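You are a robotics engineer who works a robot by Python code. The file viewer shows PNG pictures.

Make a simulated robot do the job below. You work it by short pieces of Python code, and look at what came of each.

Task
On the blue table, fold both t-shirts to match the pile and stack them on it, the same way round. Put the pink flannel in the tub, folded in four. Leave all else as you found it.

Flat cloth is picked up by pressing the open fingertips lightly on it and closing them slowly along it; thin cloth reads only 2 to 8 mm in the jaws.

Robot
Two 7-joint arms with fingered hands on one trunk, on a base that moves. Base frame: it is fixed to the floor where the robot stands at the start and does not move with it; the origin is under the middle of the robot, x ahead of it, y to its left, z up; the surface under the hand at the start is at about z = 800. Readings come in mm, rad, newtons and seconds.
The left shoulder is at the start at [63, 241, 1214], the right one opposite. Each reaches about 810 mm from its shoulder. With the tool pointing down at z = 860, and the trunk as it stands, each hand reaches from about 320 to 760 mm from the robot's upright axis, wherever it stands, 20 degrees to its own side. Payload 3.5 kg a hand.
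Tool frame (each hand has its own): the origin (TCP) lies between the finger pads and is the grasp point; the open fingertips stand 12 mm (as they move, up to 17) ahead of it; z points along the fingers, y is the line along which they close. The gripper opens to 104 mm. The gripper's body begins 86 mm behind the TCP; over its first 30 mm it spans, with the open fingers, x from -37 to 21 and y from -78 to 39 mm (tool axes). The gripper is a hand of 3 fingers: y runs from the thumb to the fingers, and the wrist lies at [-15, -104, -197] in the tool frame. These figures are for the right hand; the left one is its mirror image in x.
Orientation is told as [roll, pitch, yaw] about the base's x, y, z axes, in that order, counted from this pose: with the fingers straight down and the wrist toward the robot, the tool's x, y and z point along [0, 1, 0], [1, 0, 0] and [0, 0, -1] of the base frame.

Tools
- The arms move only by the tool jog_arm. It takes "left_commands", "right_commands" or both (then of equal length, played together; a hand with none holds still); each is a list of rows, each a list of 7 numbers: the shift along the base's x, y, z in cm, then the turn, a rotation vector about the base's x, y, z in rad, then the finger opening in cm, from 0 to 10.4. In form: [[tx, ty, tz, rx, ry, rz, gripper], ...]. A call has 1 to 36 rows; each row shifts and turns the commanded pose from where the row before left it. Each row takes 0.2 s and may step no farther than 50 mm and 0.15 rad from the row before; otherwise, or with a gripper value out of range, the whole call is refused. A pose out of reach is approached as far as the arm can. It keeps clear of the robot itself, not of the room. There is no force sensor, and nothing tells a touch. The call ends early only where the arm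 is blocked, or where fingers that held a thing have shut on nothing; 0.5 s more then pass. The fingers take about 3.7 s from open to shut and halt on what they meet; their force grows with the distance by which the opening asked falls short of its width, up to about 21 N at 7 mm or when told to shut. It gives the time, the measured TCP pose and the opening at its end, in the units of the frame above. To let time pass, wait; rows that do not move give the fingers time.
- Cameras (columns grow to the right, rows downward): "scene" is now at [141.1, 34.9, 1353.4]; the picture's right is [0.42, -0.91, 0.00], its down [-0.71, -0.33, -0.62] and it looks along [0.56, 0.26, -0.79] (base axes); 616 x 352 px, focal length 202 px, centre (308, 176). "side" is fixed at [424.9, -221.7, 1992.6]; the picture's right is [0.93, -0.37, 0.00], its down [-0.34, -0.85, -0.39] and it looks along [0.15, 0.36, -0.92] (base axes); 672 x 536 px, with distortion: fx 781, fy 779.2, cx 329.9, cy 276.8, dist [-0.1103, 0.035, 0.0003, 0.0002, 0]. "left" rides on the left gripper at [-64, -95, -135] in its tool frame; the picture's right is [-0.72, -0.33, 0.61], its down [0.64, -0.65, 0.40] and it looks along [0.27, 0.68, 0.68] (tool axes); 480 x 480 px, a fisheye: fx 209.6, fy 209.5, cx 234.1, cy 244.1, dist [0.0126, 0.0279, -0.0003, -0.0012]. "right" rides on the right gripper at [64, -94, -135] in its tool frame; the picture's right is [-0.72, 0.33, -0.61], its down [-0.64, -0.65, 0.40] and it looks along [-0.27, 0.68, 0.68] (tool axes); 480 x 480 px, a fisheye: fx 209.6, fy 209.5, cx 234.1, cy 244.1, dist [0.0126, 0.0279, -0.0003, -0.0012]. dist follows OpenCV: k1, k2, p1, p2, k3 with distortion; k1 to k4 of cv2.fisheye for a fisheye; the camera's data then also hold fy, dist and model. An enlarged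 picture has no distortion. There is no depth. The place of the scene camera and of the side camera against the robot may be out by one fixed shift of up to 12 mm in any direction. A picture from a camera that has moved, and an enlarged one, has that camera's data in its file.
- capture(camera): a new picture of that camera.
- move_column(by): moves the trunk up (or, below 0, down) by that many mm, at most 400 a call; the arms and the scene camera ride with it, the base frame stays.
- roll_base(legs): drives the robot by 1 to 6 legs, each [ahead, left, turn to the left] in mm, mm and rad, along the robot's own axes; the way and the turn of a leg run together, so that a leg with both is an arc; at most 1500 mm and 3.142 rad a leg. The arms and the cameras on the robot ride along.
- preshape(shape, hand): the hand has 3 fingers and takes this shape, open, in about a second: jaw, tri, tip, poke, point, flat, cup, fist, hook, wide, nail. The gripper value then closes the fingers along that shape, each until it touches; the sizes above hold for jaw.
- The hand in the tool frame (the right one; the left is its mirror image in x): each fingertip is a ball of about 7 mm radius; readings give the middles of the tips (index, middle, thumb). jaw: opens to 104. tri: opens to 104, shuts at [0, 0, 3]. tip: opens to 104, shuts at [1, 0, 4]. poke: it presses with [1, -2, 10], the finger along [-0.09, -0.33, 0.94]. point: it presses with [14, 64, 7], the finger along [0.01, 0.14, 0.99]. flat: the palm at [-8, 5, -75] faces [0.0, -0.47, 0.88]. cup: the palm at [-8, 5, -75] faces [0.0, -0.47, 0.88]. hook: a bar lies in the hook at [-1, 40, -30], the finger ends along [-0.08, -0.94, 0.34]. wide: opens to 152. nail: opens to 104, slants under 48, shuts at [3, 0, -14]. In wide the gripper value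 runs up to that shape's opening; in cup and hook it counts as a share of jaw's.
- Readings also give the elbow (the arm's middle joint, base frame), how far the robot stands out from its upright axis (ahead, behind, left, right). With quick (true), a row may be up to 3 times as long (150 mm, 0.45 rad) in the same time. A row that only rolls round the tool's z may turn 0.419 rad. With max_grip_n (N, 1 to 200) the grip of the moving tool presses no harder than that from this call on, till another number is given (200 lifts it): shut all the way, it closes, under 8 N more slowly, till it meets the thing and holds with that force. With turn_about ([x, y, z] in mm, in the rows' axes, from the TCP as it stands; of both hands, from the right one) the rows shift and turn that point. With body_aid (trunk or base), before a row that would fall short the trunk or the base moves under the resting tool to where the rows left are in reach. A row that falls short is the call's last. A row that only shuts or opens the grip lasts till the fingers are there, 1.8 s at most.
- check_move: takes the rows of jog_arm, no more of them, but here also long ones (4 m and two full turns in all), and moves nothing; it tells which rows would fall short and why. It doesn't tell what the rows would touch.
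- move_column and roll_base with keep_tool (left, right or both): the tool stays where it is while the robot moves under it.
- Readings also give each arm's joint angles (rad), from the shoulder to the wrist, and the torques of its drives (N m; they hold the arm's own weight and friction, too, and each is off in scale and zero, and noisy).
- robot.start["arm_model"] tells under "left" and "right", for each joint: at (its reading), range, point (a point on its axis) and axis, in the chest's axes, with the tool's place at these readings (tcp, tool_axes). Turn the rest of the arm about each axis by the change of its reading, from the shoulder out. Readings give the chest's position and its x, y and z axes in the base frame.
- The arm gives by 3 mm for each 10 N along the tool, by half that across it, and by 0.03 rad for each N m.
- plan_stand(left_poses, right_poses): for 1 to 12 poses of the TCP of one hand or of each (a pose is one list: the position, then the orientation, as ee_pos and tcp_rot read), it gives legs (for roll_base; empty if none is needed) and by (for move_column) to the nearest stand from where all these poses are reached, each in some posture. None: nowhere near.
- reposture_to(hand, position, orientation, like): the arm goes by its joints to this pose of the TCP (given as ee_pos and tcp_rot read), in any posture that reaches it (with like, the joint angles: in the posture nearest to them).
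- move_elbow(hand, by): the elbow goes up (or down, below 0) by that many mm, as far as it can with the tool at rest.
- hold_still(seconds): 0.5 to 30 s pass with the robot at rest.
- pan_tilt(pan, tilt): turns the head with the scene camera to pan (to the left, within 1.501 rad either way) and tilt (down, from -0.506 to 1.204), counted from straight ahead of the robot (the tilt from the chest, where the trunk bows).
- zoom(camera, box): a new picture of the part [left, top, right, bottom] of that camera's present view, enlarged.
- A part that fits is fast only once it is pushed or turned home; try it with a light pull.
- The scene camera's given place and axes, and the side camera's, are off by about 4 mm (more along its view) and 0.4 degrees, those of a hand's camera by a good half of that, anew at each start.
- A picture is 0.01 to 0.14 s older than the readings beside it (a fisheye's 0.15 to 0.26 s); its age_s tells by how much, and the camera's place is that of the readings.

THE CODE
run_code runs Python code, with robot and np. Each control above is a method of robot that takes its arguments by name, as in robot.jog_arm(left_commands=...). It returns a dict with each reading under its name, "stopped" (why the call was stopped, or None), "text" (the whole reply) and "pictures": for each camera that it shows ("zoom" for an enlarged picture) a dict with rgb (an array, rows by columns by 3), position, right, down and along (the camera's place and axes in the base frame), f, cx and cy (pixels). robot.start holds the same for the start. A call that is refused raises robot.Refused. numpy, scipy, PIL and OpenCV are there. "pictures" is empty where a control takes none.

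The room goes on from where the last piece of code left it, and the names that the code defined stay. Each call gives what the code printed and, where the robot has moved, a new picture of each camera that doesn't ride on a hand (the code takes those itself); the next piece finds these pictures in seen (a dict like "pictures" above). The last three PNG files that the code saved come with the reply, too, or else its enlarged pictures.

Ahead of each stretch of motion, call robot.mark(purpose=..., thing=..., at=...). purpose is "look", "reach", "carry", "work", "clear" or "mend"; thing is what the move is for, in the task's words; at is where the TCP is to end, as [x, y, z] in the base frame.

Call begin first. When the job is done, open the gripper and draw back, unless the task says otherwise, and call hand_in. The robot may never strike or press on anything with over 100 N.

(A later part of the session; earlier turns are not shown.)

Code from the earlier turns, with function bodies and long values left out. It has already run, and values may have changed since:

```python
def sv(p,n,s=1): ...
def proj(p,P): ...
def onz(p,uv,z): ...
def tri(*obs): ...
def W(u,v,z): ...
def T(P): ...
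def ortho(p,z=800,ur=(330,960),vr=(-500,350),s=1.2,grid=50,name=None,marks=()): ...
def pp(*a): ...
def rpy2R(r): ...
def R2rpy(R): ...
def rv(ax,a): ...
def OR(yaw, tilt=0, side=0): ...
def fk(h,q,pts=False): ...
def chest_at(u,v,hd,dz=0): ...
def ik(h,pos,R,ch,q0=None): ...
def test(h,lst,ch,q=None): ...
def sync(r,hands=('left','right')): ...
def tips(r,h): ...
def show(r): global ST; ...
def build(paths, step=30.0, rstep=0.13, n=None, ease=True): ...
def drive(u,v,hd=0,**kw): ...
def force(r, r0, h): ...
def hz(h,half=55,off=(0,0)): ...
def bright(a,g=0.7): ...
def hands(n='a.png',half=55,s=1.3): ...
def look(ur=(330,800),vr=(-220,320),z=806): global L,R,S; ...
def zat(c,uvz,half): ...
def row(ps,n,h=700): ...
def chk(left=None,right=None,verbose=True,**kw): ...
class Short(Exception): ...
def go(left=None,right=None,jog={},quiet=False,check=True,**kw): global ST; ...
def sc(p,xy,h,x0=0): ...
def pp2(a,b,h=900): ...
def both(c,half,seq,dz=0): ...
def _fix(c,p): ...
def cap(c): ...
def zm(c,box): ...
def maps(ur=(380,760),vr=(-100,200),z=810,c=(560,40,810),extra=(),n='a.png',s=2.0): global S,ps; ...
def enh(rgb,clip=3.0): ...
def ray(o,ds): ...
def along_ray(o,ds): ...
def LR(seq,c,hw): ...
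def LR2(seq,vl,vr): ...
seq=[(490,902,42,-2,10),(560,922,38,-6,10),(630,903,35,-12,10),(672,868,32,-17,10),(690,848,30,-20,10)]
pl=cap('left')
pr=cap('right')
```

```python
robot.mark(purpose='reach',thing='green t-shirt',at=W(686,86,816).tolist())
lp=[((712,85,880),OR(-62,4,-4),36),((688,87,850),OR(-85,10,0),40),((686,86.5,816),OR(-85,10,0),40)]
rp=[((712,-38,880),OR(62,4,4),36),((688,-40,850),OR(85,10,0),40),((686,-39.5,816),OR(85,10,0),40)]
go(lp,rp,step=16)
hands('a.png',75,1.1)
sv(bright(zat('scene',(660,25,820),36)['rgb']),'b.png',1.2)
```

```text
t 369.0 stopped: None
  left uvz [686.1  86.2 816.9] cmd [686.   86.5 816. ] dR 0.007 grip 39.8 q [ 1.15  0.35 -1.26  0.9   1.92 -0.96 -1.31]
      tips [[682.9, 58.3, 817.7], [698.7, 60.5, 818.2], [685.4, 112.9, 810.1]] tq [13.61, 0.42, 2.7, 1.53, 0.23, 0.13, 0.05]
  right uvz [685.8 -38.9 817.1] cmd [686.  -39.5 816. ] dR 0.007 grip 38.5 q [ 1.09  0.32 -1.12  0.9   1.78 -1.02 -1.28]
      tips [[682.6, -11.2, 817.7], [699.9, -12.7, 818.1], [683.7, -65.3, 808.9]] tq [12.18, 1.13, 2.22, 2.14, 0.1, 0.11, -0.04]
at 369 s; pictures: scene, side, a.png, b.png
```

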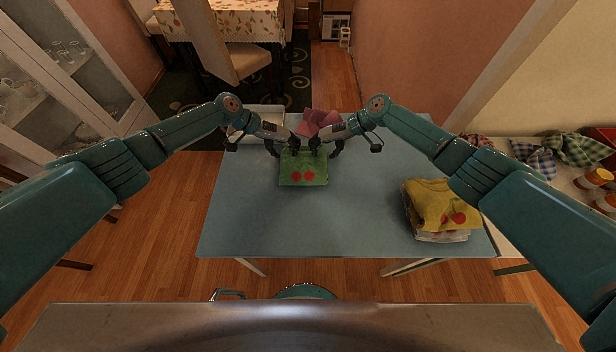

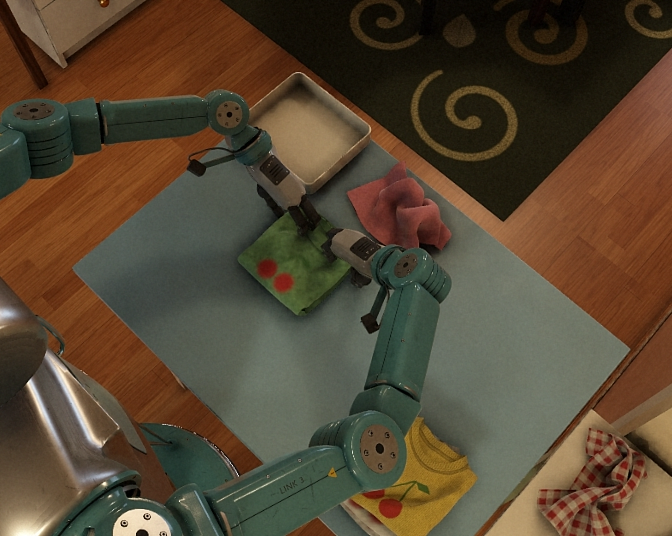

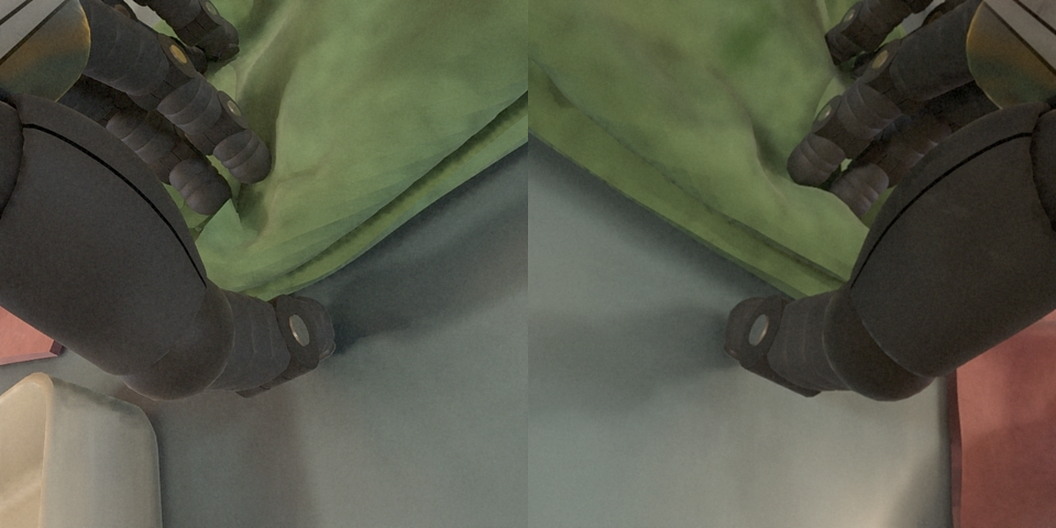

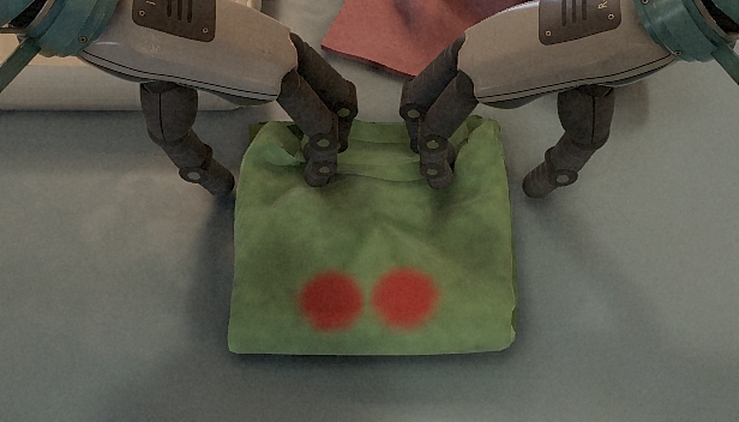

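```python
go([((686,85,814),OR(-85,11,0),36),((686,79,813),OR(-85,16,0),20),((686,72,812),OR(-85,20,0),0)],[((686,-38,814),OR(85,11,0),36),((686,-32,813),OR(85,16,0),20),((686,-25,812),OR(85,20,0),0)],n=11,ease=False,jog=dict(max_grip_n=12))
hands('a.png',75,1.1)
sv(bright(zat('scene',(660,25,820),36)['rgb']),'b.png',1.2)
```

```text
t 371.9 stopped: None
  left uvz [686.4  72.1 814.1] cmd [686.  72. 812.] dR 0.009 grip 13.4 q [ 1.07  0.31 -1.13  0.8   2.04 -0.99 -1.52]
      tips [[681.0, 60.6, 815.4], [698.6, 59.0, 814.9], [684.4, 77.3, 811.5]] tq [12.45, -0.13, 2.06, 1.66, 0.12, 0.01, -0.03]
  right uvz [686.  -25.2 814.2] cmd [686. -25. 812.] dR 0.006 grip 10.6 q [ 1.02  0.27 -1.    0.79  1.91 -1.04 -1.5 ]
      tips [[681.8, -14.4, 814.7], [698.8, -14.2, 815.5], [685.7, -32.7, 810.9]] tq [10.54, 0.32, 1.44, 2.27, -0.03, -0.01, -0.03]
at 373 s; pictures: scene, side, a.png, b.png
```

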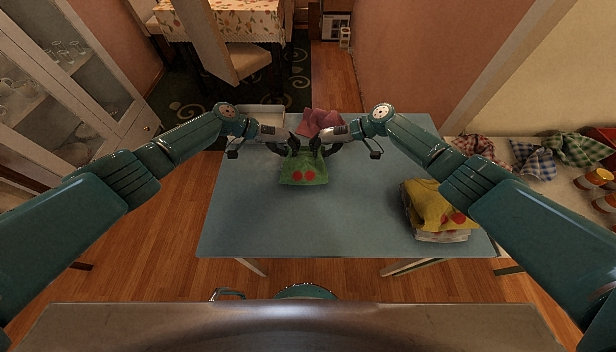

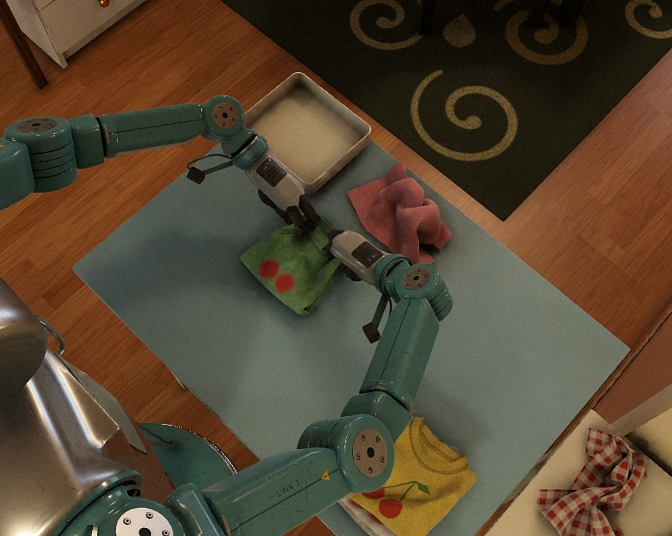

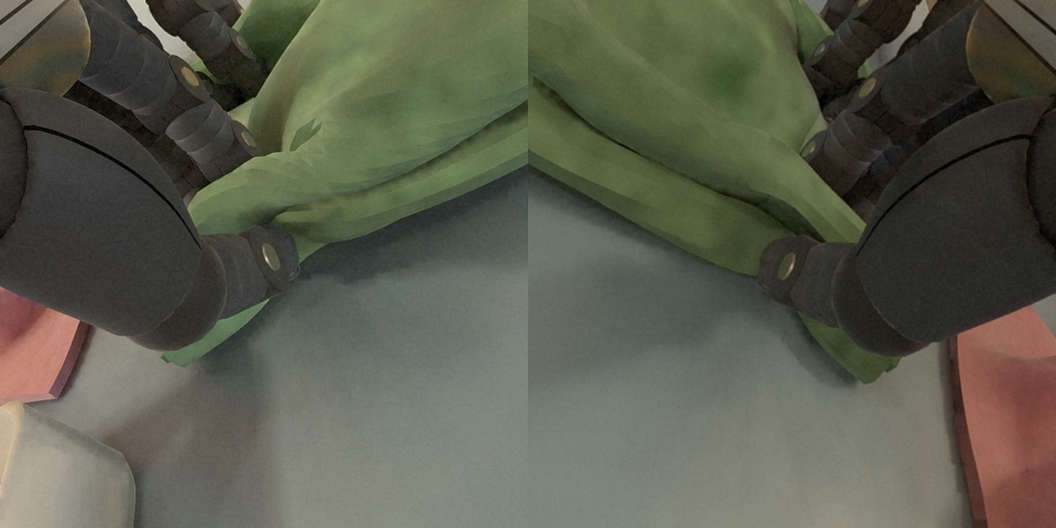

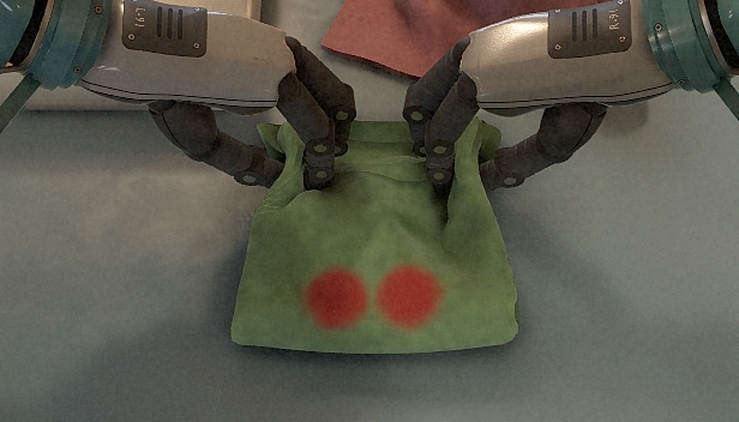

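```python
robot.mark(purpose='carry',thing='green t-shirt',at=W(570,23,1000).tolist())
go([((684,72,828),OR(-85,20,3),0),((678,72,850),OR(-85,20,8),0)],[((684,-25,828),OR(85,20,-3),0),((678,-25,850),OR(85,20,-8),0)],step=12)
hands('a.png',75,1.1)
sv(bright(zat('scene',(660,25,830),36)['rgb']),'b.png',1.2)
```

```text
t 374.1 stopped: None
  left uvz [677.4  71.5 849.1] cmd [678.  72. 850.] dR 0.003 grip 13.2 q [ 1.04  0.49 -1.17  1.22  1.91 -0.78 -1.3 ]
      tips [[672.5, 59.7, 849.6], [690.3, 59.1, 852.0], [675.6, 76.6, 846.3]] tq [14.52, 0.59, 5.12, 2.23, 0.75, 0.14, 0.01]
  right uvz [678.1 -24.2 848.8] cmd [678. -25. 850.] dR 0.002 grip 8.6 q [ 1.    0.46 -1.07  1.21  1.82 -0.83 -1.28]
      tips [[673.9, -13.4, 848.6], [690.6, -15.4, 849.9], [677.0, -31.3, 843.6]] tq [12.64, 1.86, 4.94, 3.34, 0.52, 0.43, -0.05]
at 375 s; pictures: scene, side, a.png, b.png
```

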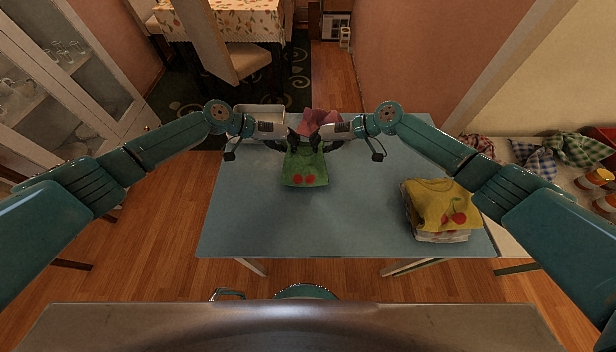

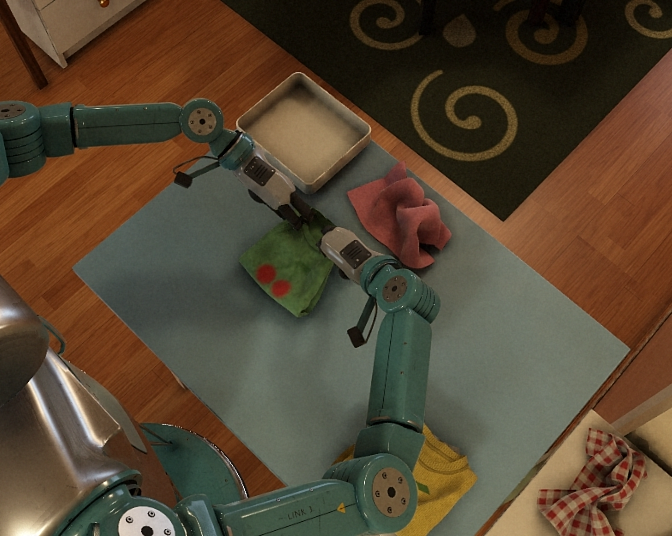

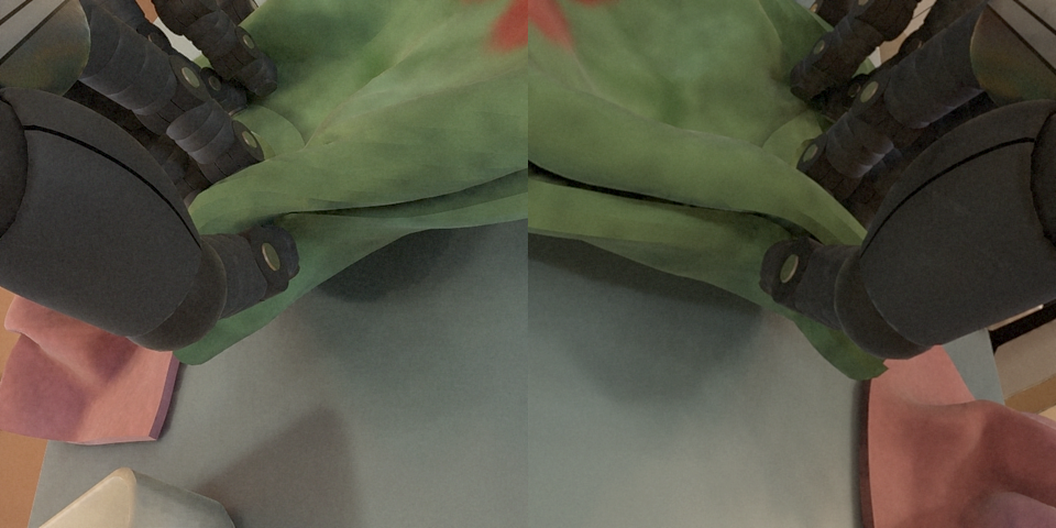

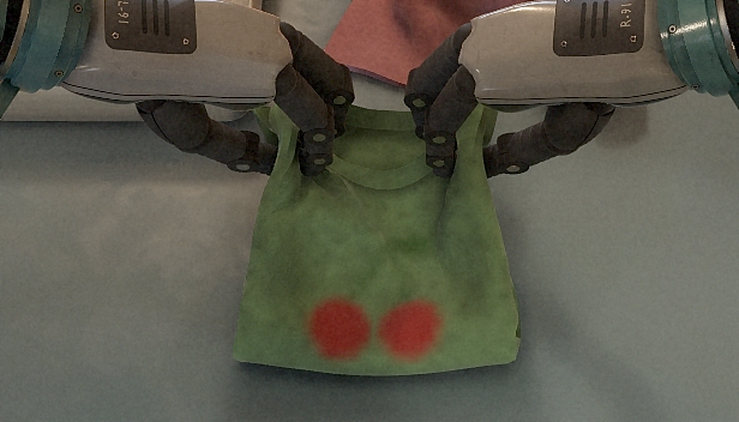

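```python
seq=[(655,900,84,20,-14),(615,960,82,20,-20),(580,1010,80,20,-22)]
go(*LR2(seq,72,-25),step=22)
pl=cap('left');pr=cap('right');row([pl,pr],'a.png',900)
```

```text
t 380.9 stopped: None
  left uvz [ 579.9   72.2 1009. ] cmd [ 580.   72. 1010.] dR 0.007 grip 13.2 q [ 1.19  0.88 -1.23  2.22  0.98 -0.69 -0.07]
      tips [[577.2, 59.8, 1008.3], [593.8, 62.1, 1014.7], [579.2, 78.0, 1005.4]] tq [10.61, 2.02, 5.94, 1.12, -0.19, 0.59, 0.08]
  right uvz [ 580.2  -24.8 1008.3] cmd [ 580.  -25. 1010.] dR 0.007 grip 4.4 q [ 1.06  0.82 -1.07  2.2   1.02 -0.78 -0.17]
      tips [[577.6, -13.8, 1005.3], [593.5, -18.2, 1012.2], [579.9, -31.8, 1004.3]] tq [9.45, 2.93, 4.98, 2.14, -0.1, 0.82, 0.02]
at 381 s; pictures: scene, side, a.png
```

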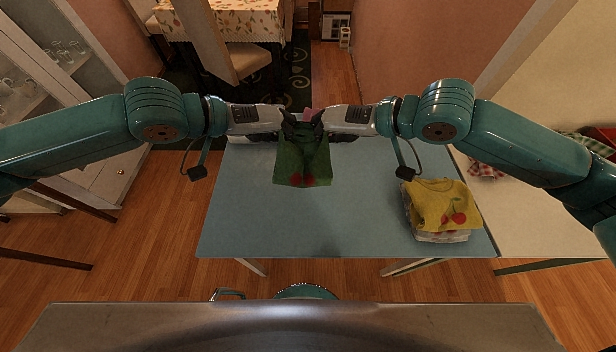

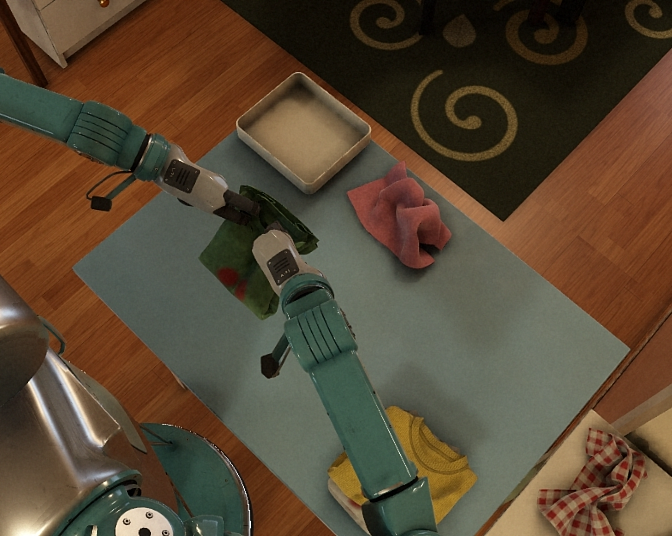

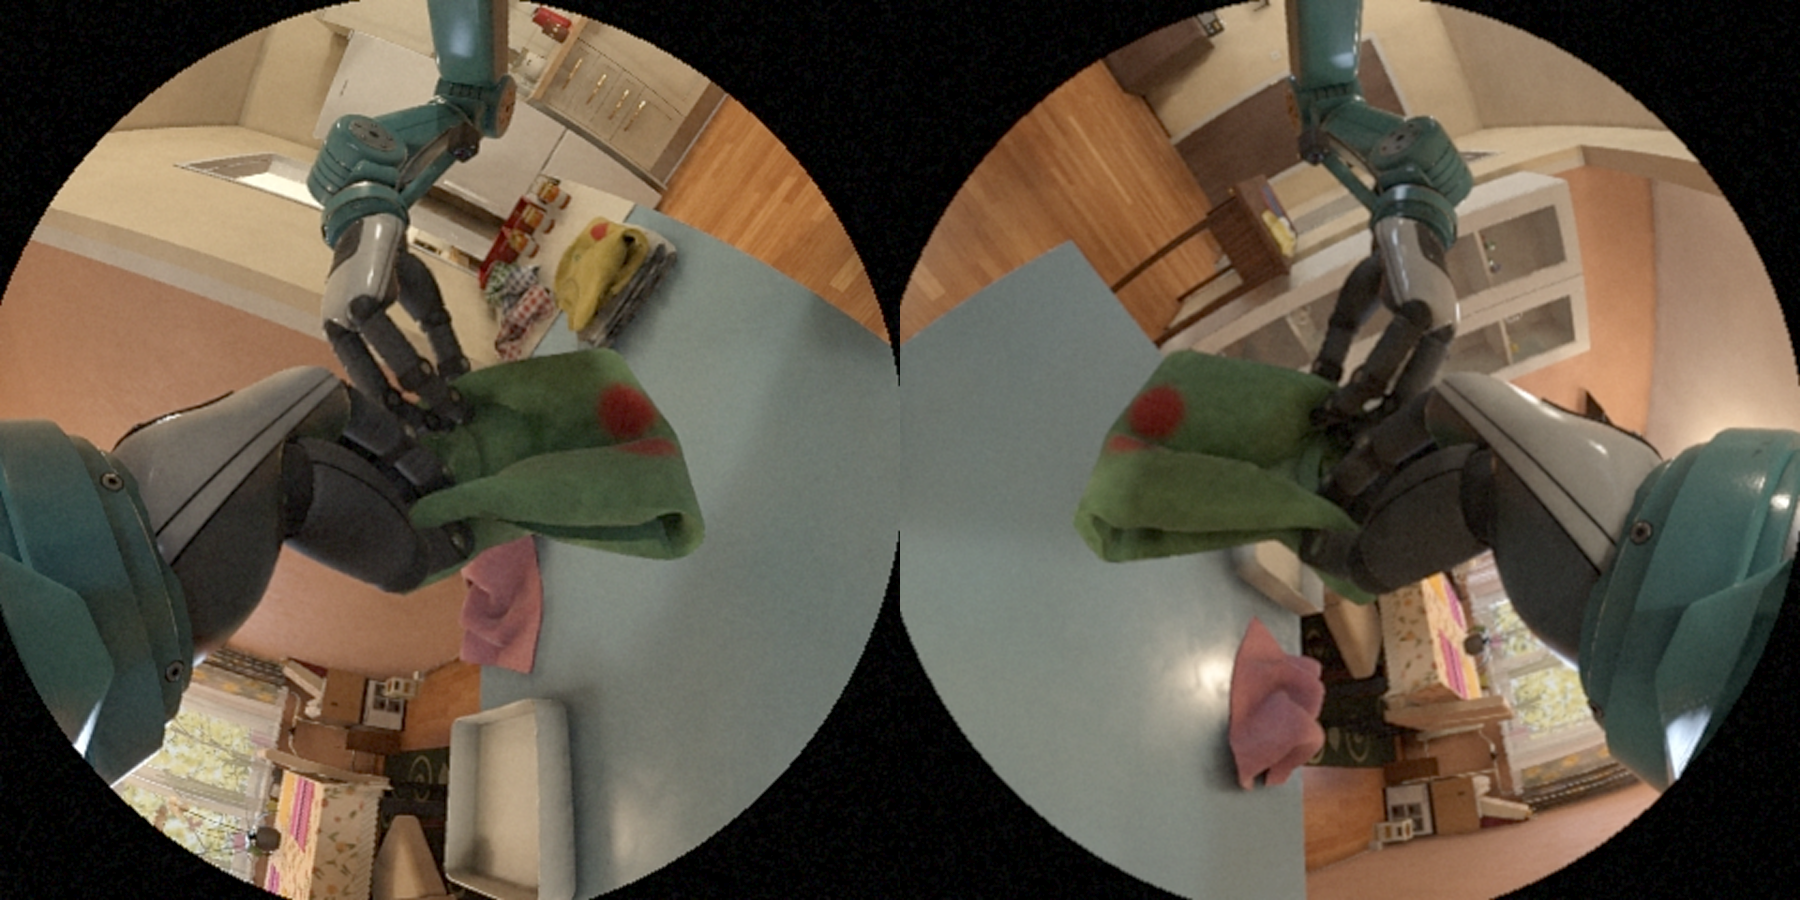

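```python
pp2((703,520),(1180,352)); pp2((610,350),(1076,522))
robot.mark(purpose='carry',thing='green t-shirt',at=W(505,-333,1010).tolist())
drive(55,-333)
pl=cap('left');pr=cap('right');row([pl,pr],'a.png',900)
ps=zat('scene',(480,-335,870),45); sv(bright(ps['rgb']),'b.png',1.3)
```

```text
[507.4  93.6 941.5] [4.4 4.4]
[506.1 -45.1 936.6] [0.8 0.8]
t 383.9 stopped: None
  left uvz [ 503.7 -288.9 1008.8] cmd [ 503.7 -288.9 1008.8] dR 0.000 grip 13.2 q [ 1.19  0.88 -1.23  2.22  0.98 -0.69 -0.07]
      tips [[500.9, -301.3, 1008.1], [517.5, -299.1, 1014.5], [502.9, -283.1, 1005.2]] tq [10.72, 1.8, 5.47, 1.02, -0.14, 0.62, 0.06]
  right uvz [ 503.3 -385.7 1007.9] cmd [ 503.3 -385.7 1007.9] dR 0.000 grip 4.4 q [ 1.06  0.83 -1.07  2.2   1.02 -0.78 -0.17]
      tips [[500.7, -374.6, 1004.9], [516.5, -379.1, 1011.7], [502.9, -392.7, 1003.9]] tq [10.24, 2.41, 5.3, 1.9, -0.04, 0.85, -0.04]
base [  46.1 -339.     0. ] -0.5
at 384 s; pictures: scene, side, a.png, b.png
```

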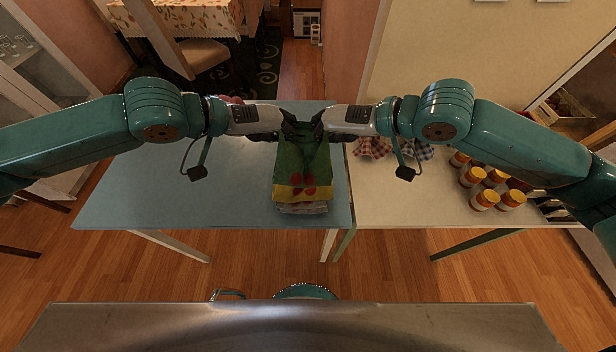

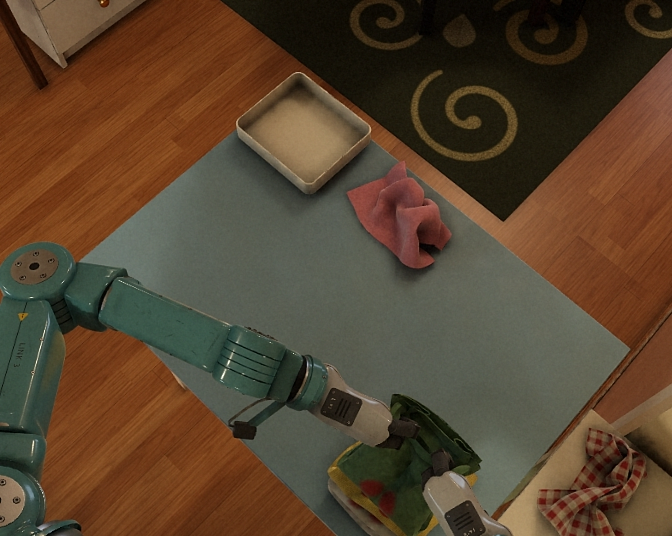

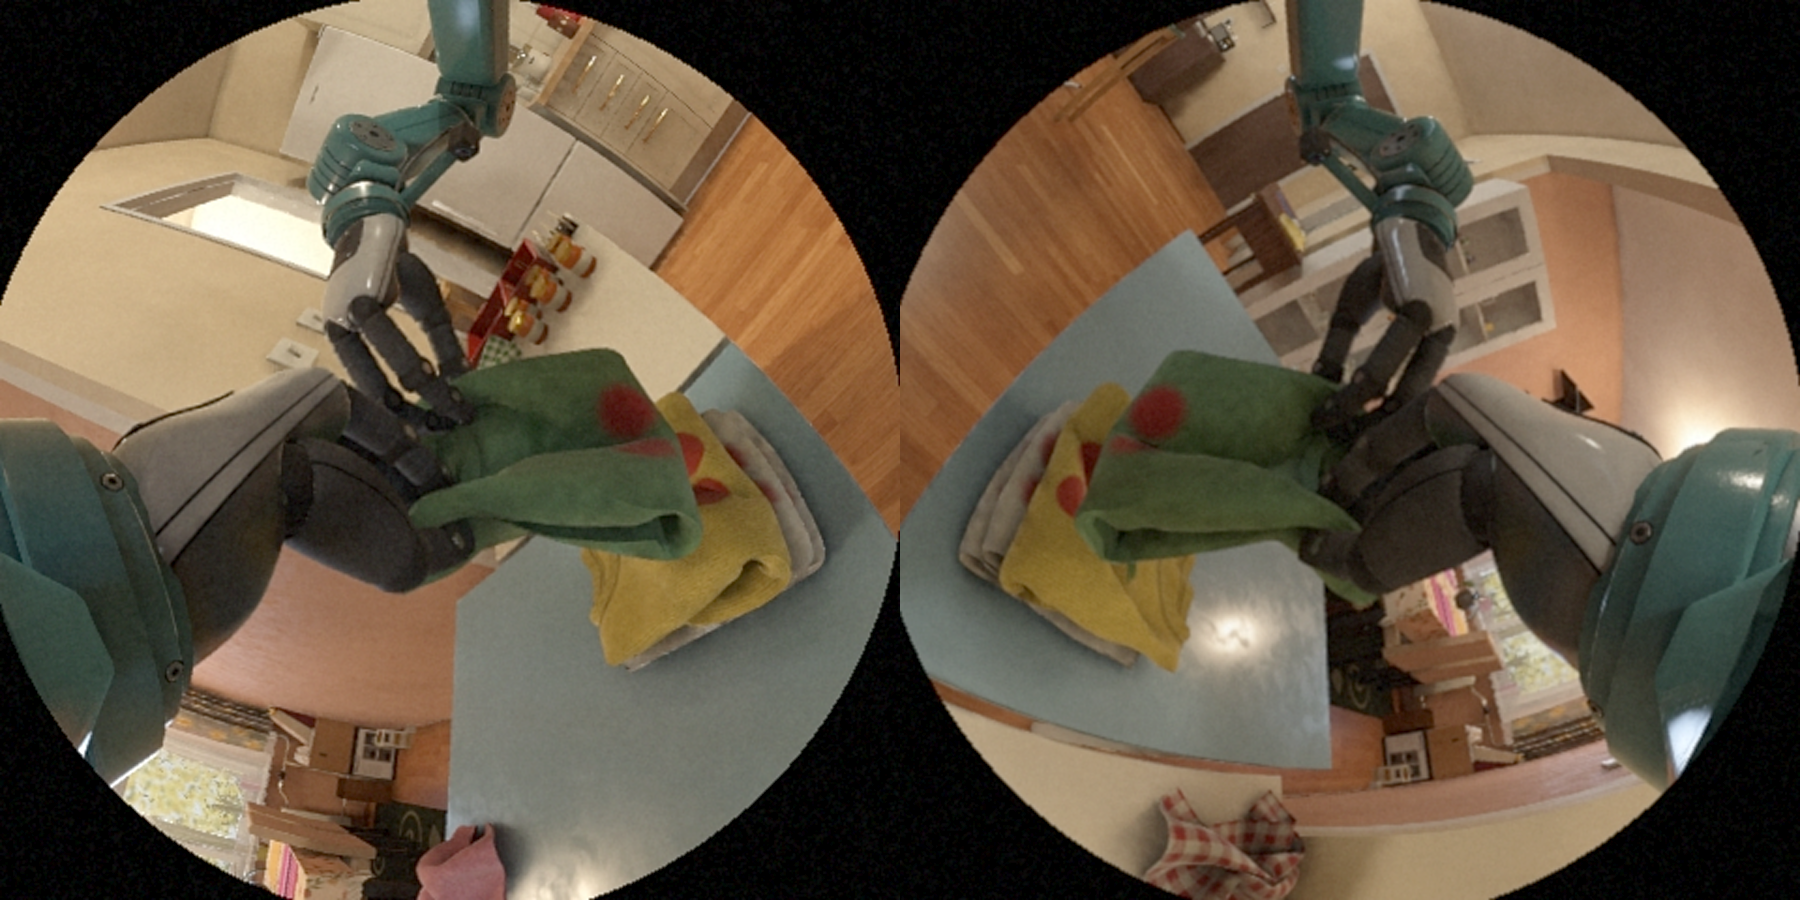

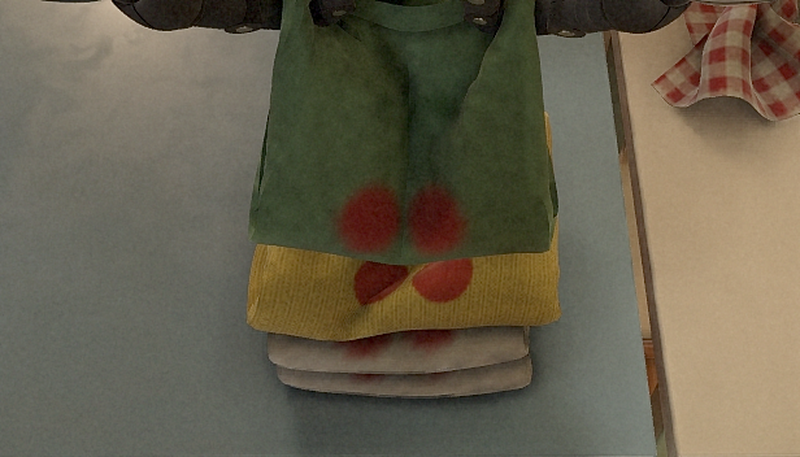

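```python
c=-335
robot.mark(purpose='carry',thing='green t-shirt',at=W(530,c,884).tolist())
seq=[(492,975,80,20,-21),(492,953,80,20,-19),(508,927,82,20,-13),(521,903,84,20,-5)]
go(*LR2(seq,c+48.5,c-48.5),step=14)
pl=cap('left');pr=cap('right');row([pl,pr],'a.png',900)
ps=zat('scene',(480,-335,880),45); ortho(ps,z=880,ur=(370,630),vr=(-450,-210),s=3,grid=25,name='b.png');
```

```text
t 386.7 stopped: None
  left uvz [ 521.3 -286.8  903. ] cmd [ 521.  -286.5  903. ] dR 0.004 grip 13.2 q [ 1.16  0.76 -1.38  1.73  1.82 -0.59 -0.9 ]
      tips [[516.4, -298.5, 903.9], [534.3, -299.1, 905.4], [519.5, -281.4, 899.2]] tq [12.84, 1.84, 5.65, 1.85, 0.35, 0.56, 0.07]
  right uvz [ 520.3 -383.2  903.2] cmd [ 521.  -383.5  903. ] dR 0.004 grip 4.4 q [ 1.02  0.7  -1.18  1.72  1.69 -0.73 -0.86]
      tips [[515.2, -372.7, 901.7], [532.8, -374.4, 903.8], [520.0, -390.0, 899.0]] tq [11.0, 2.24, 5.39, 2.69, 0.37, 0.62, 0.03]
at 387 s; pictures: scene, side, a.png, b.png
```

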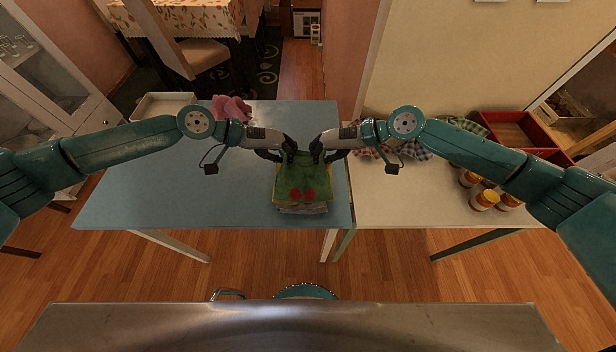

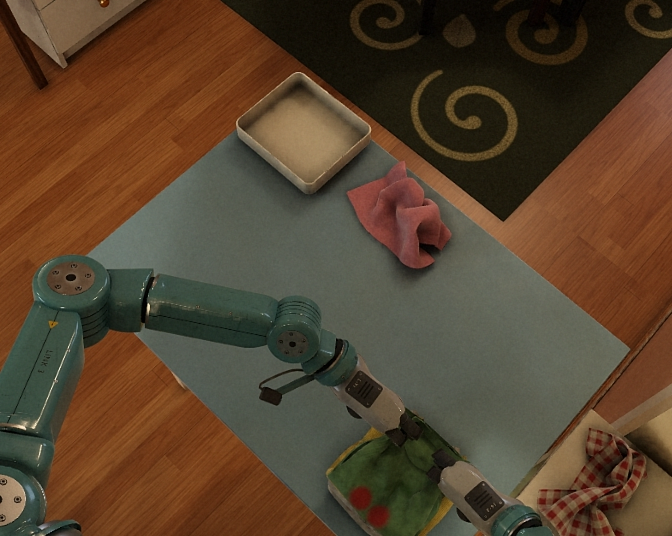

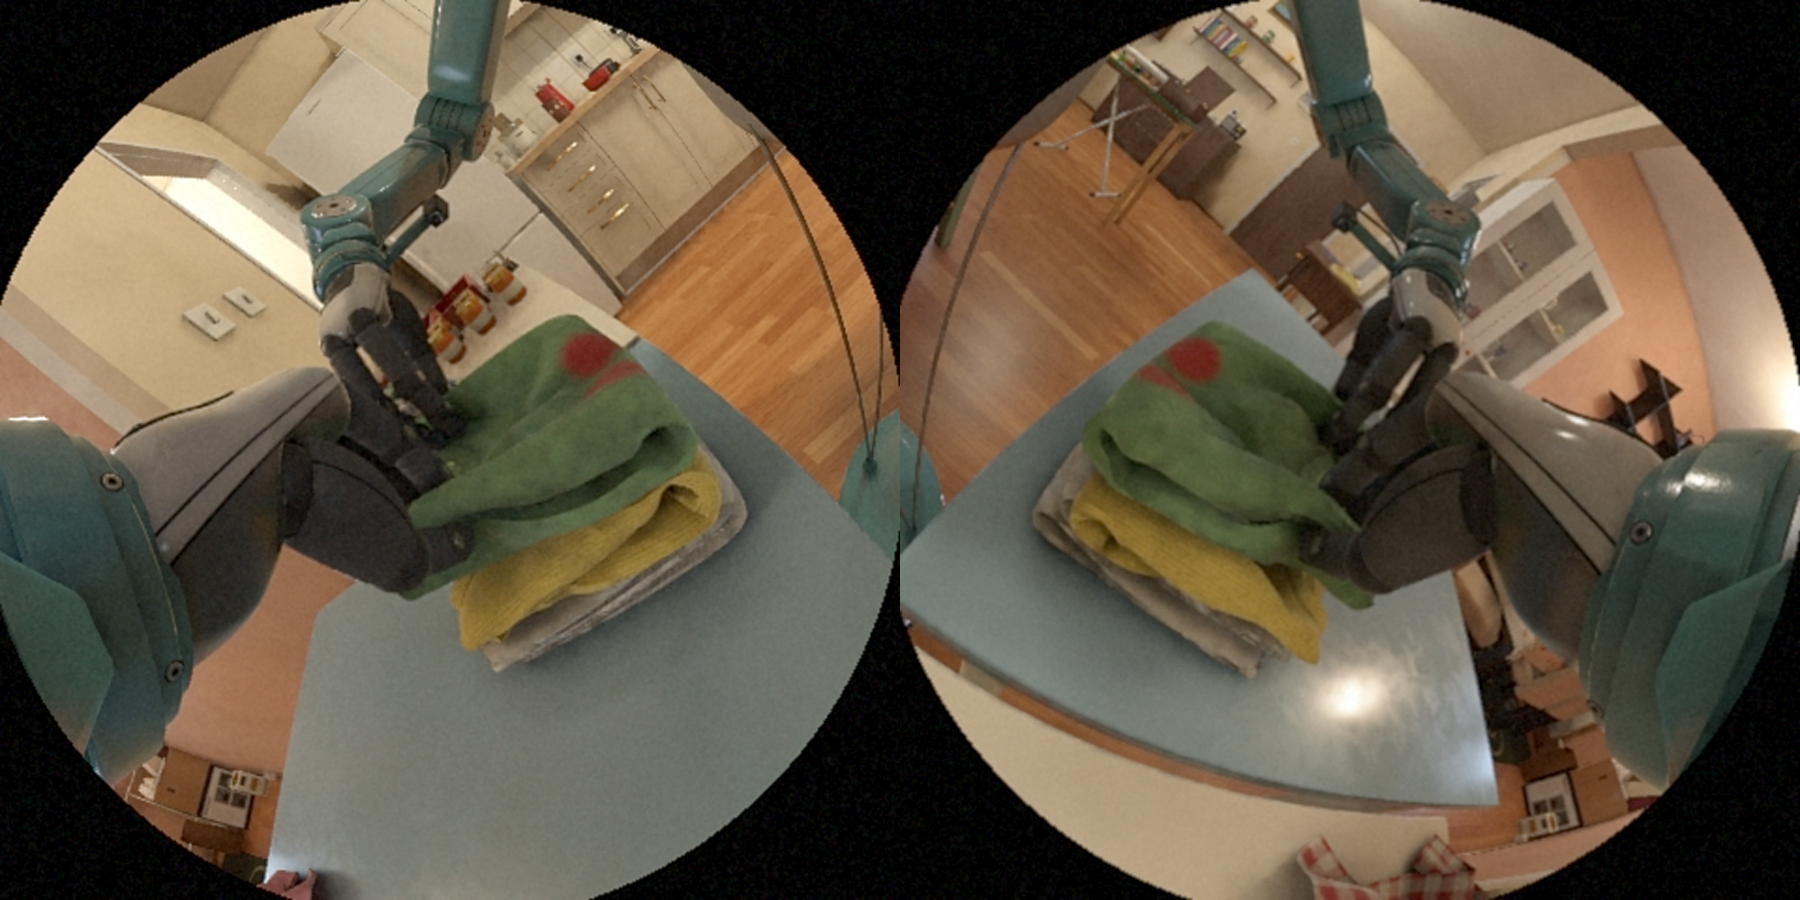

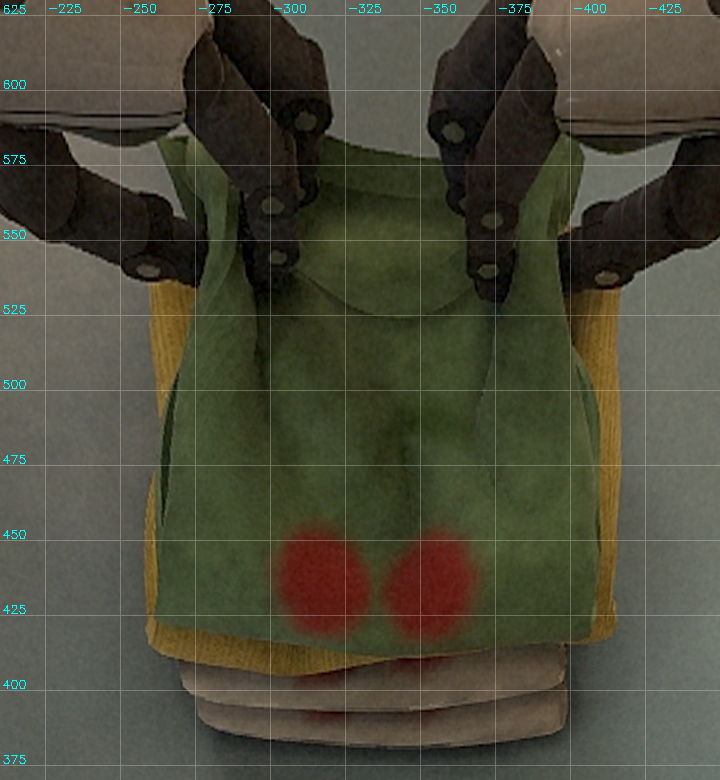

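```python
go(*LR2([(527,890,86,17,0),(530,881,87,13,3)],c+49,c-49),step=10,quiet=True)
robot.mark(purpose='clear',thing='green t-shirt',at=W(530,c+64,882).tolist())
go([((530,c+64,882),OR(-88,5,-3),38)],[((530,c-64,882),OR(88,5,3),38)],n=8,ease=False)
pl=cap('left');pr=cap('right');row([pl,pr],'a.png',900)
ps=zat('scene',(480,-335,880),45); ortho(ps,z=880,ur=(370,630),vr=(-450,-210),s=3,grid=25,name='b.png');
```

```text
t 390.5 stopped: None
  left uvz [ 529.6 -271.   882.2] cmd [ 530. -271.  882.] dR 0.004 grip 35.4 q [ 1.3   0.6  -1.45  1.5   1.83 -0.92 -0.85]
      tips [[524.5, -297.5, 880.9], [541.2, -296.8, 880.3], [529.6, -244.9, 876.5]] tq [13.87, 1.19, 5.91, 1.33, 0.59, 0.3, 0.0]
  right uvz [ 530.5 -399.1  881.8] cmd [ 530. -399.  882.] dR 0.005 grip 36.3 q [ 1.2   0.56 -1.3   1.48  1.71 -1.01 -0.83]
      tips [[524.6, -373.0, 881.3], [542.2, -373.5, 879.8], [529.3, -425.7, 876.4]] tq [13.14, 1.52, 5.29, 2.15, 0.55, 0.33, -0.08]
at 392 s; pictures: scene, side, a.png, b.png
```

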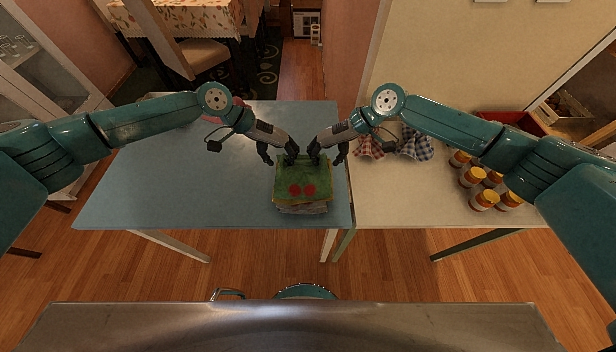

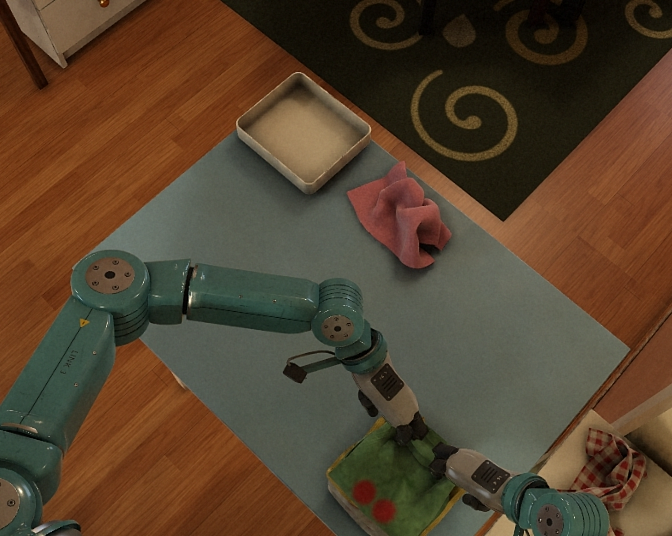

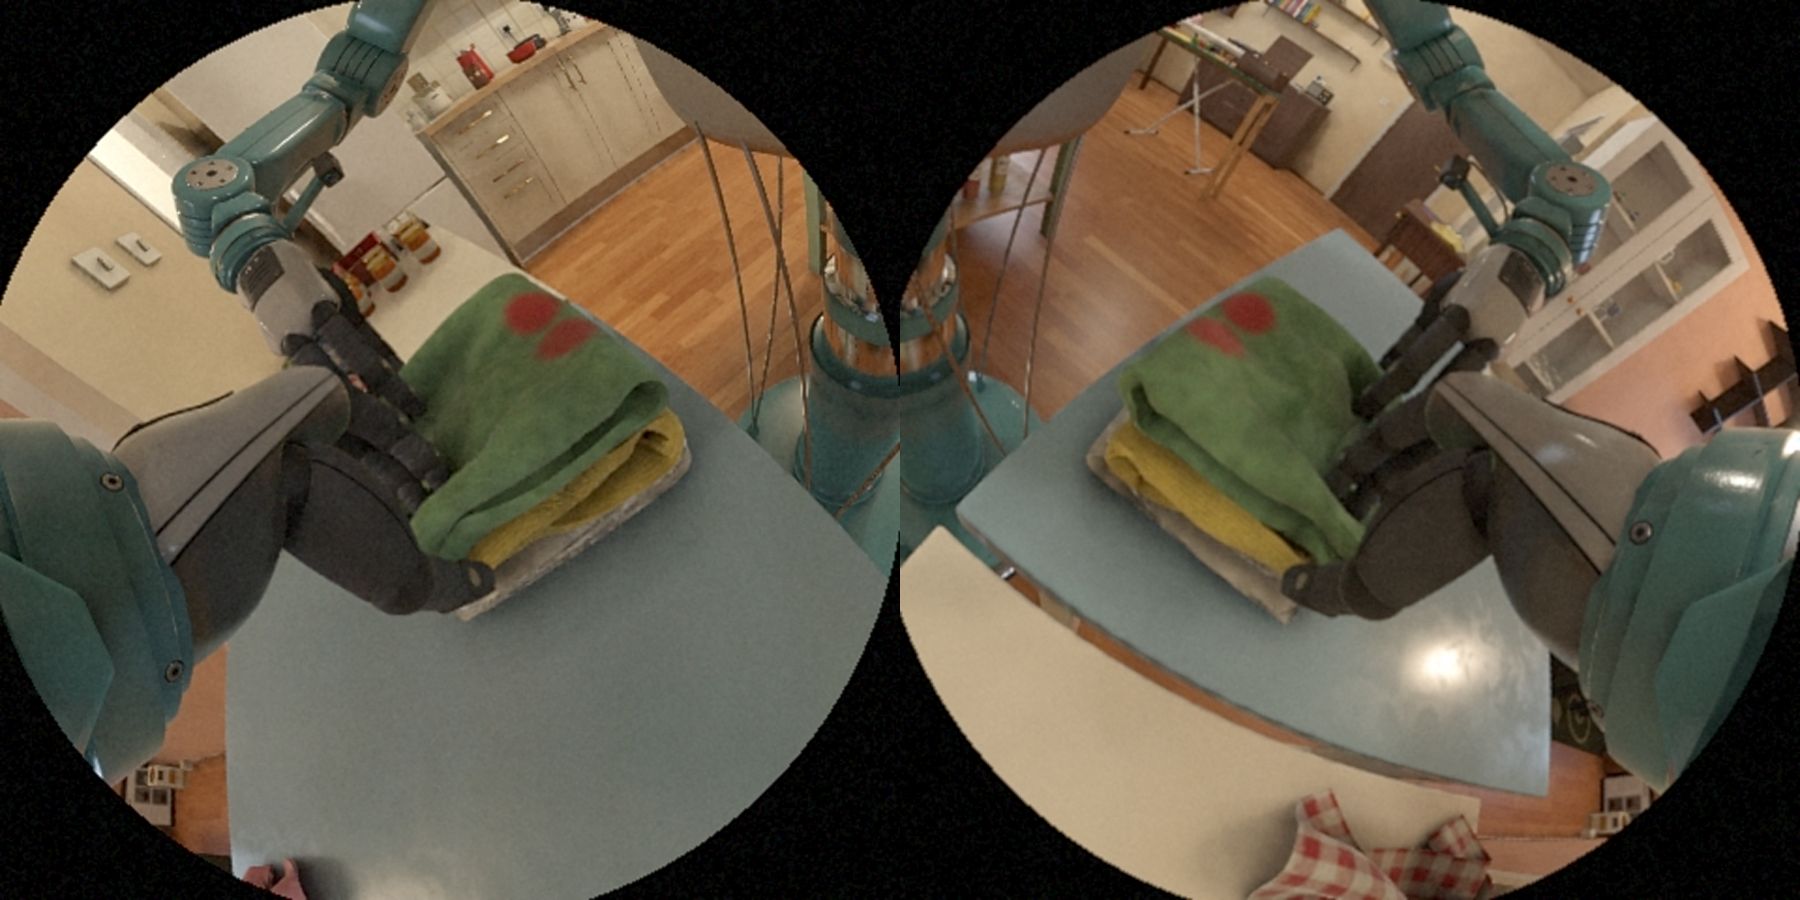

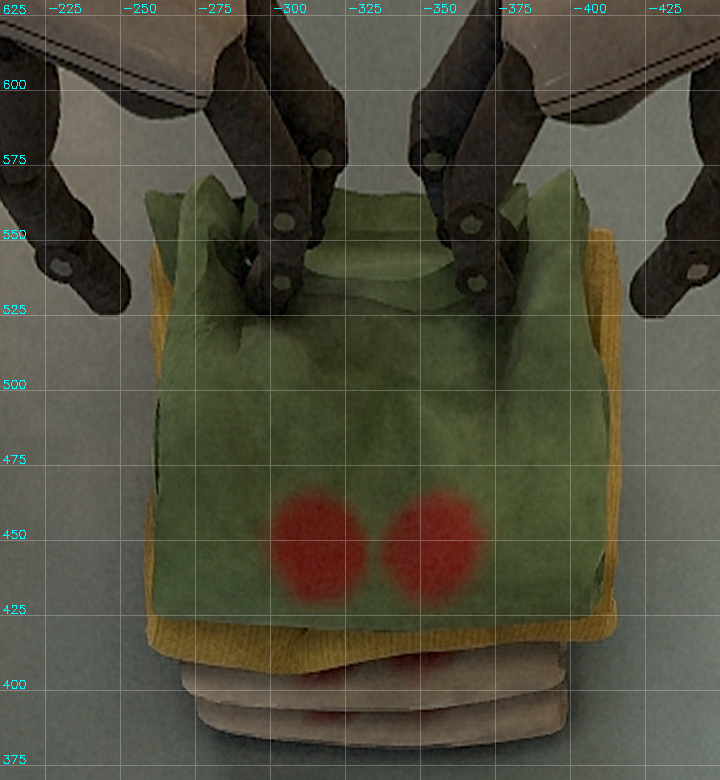

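```python
seq=[(530,74,884),(531,90,889),(528,100,910),(500,100,950)]
go([((u,c+d,z),OR(-88,5,0),40) for u,d,z in seq],[((u,c-d,z),OR(88,5,0),40) for u,d,z in seq],step=12)
pl=cap('left');pr=cap('right');row([pl,pr],'a.png',900)
ps=zat('scene',(480,-335,880),45); ortho(ps,z=882,ur=(370,630),vr=(-450,-210),s=3,grid=25,name='b.png');
```

```text
t 397.5 stopped: None
  left uvz [ 499.3 -234.8  950.1] cmd [ 500. -235.  950.] dR 0.004 grip 38.3 q [ 1.4   0.82 -1.43  1.81  1.81 -0.95 -0.71]
      tips [[494.2, -262.2, 949.0], [511.3, -261.1, 948.1], [498.5, -207.1, 944.7]] tq [12.89, 1.34, 6.12, 0.93, 0.52, 0.37, 0.02]
  right uvz [ 499.9 -435.1  950.4] cmd [ 500. -435.  950.] dR 0.003 grip 38.9 q [ 1.25  0.77 -1.23  1.8   1.7  -1.06 -0.67]
      tips [[494.5, -407.6, 948.3], [511.6, -408.2, 948.9], [498.6, -463.1, 945.2]] tq [11.79, 1.61, 5.82, 1.29, 0.5, 0.42, -0.06]
at 397 s; pictures: scene, side, a.png, b.png
```

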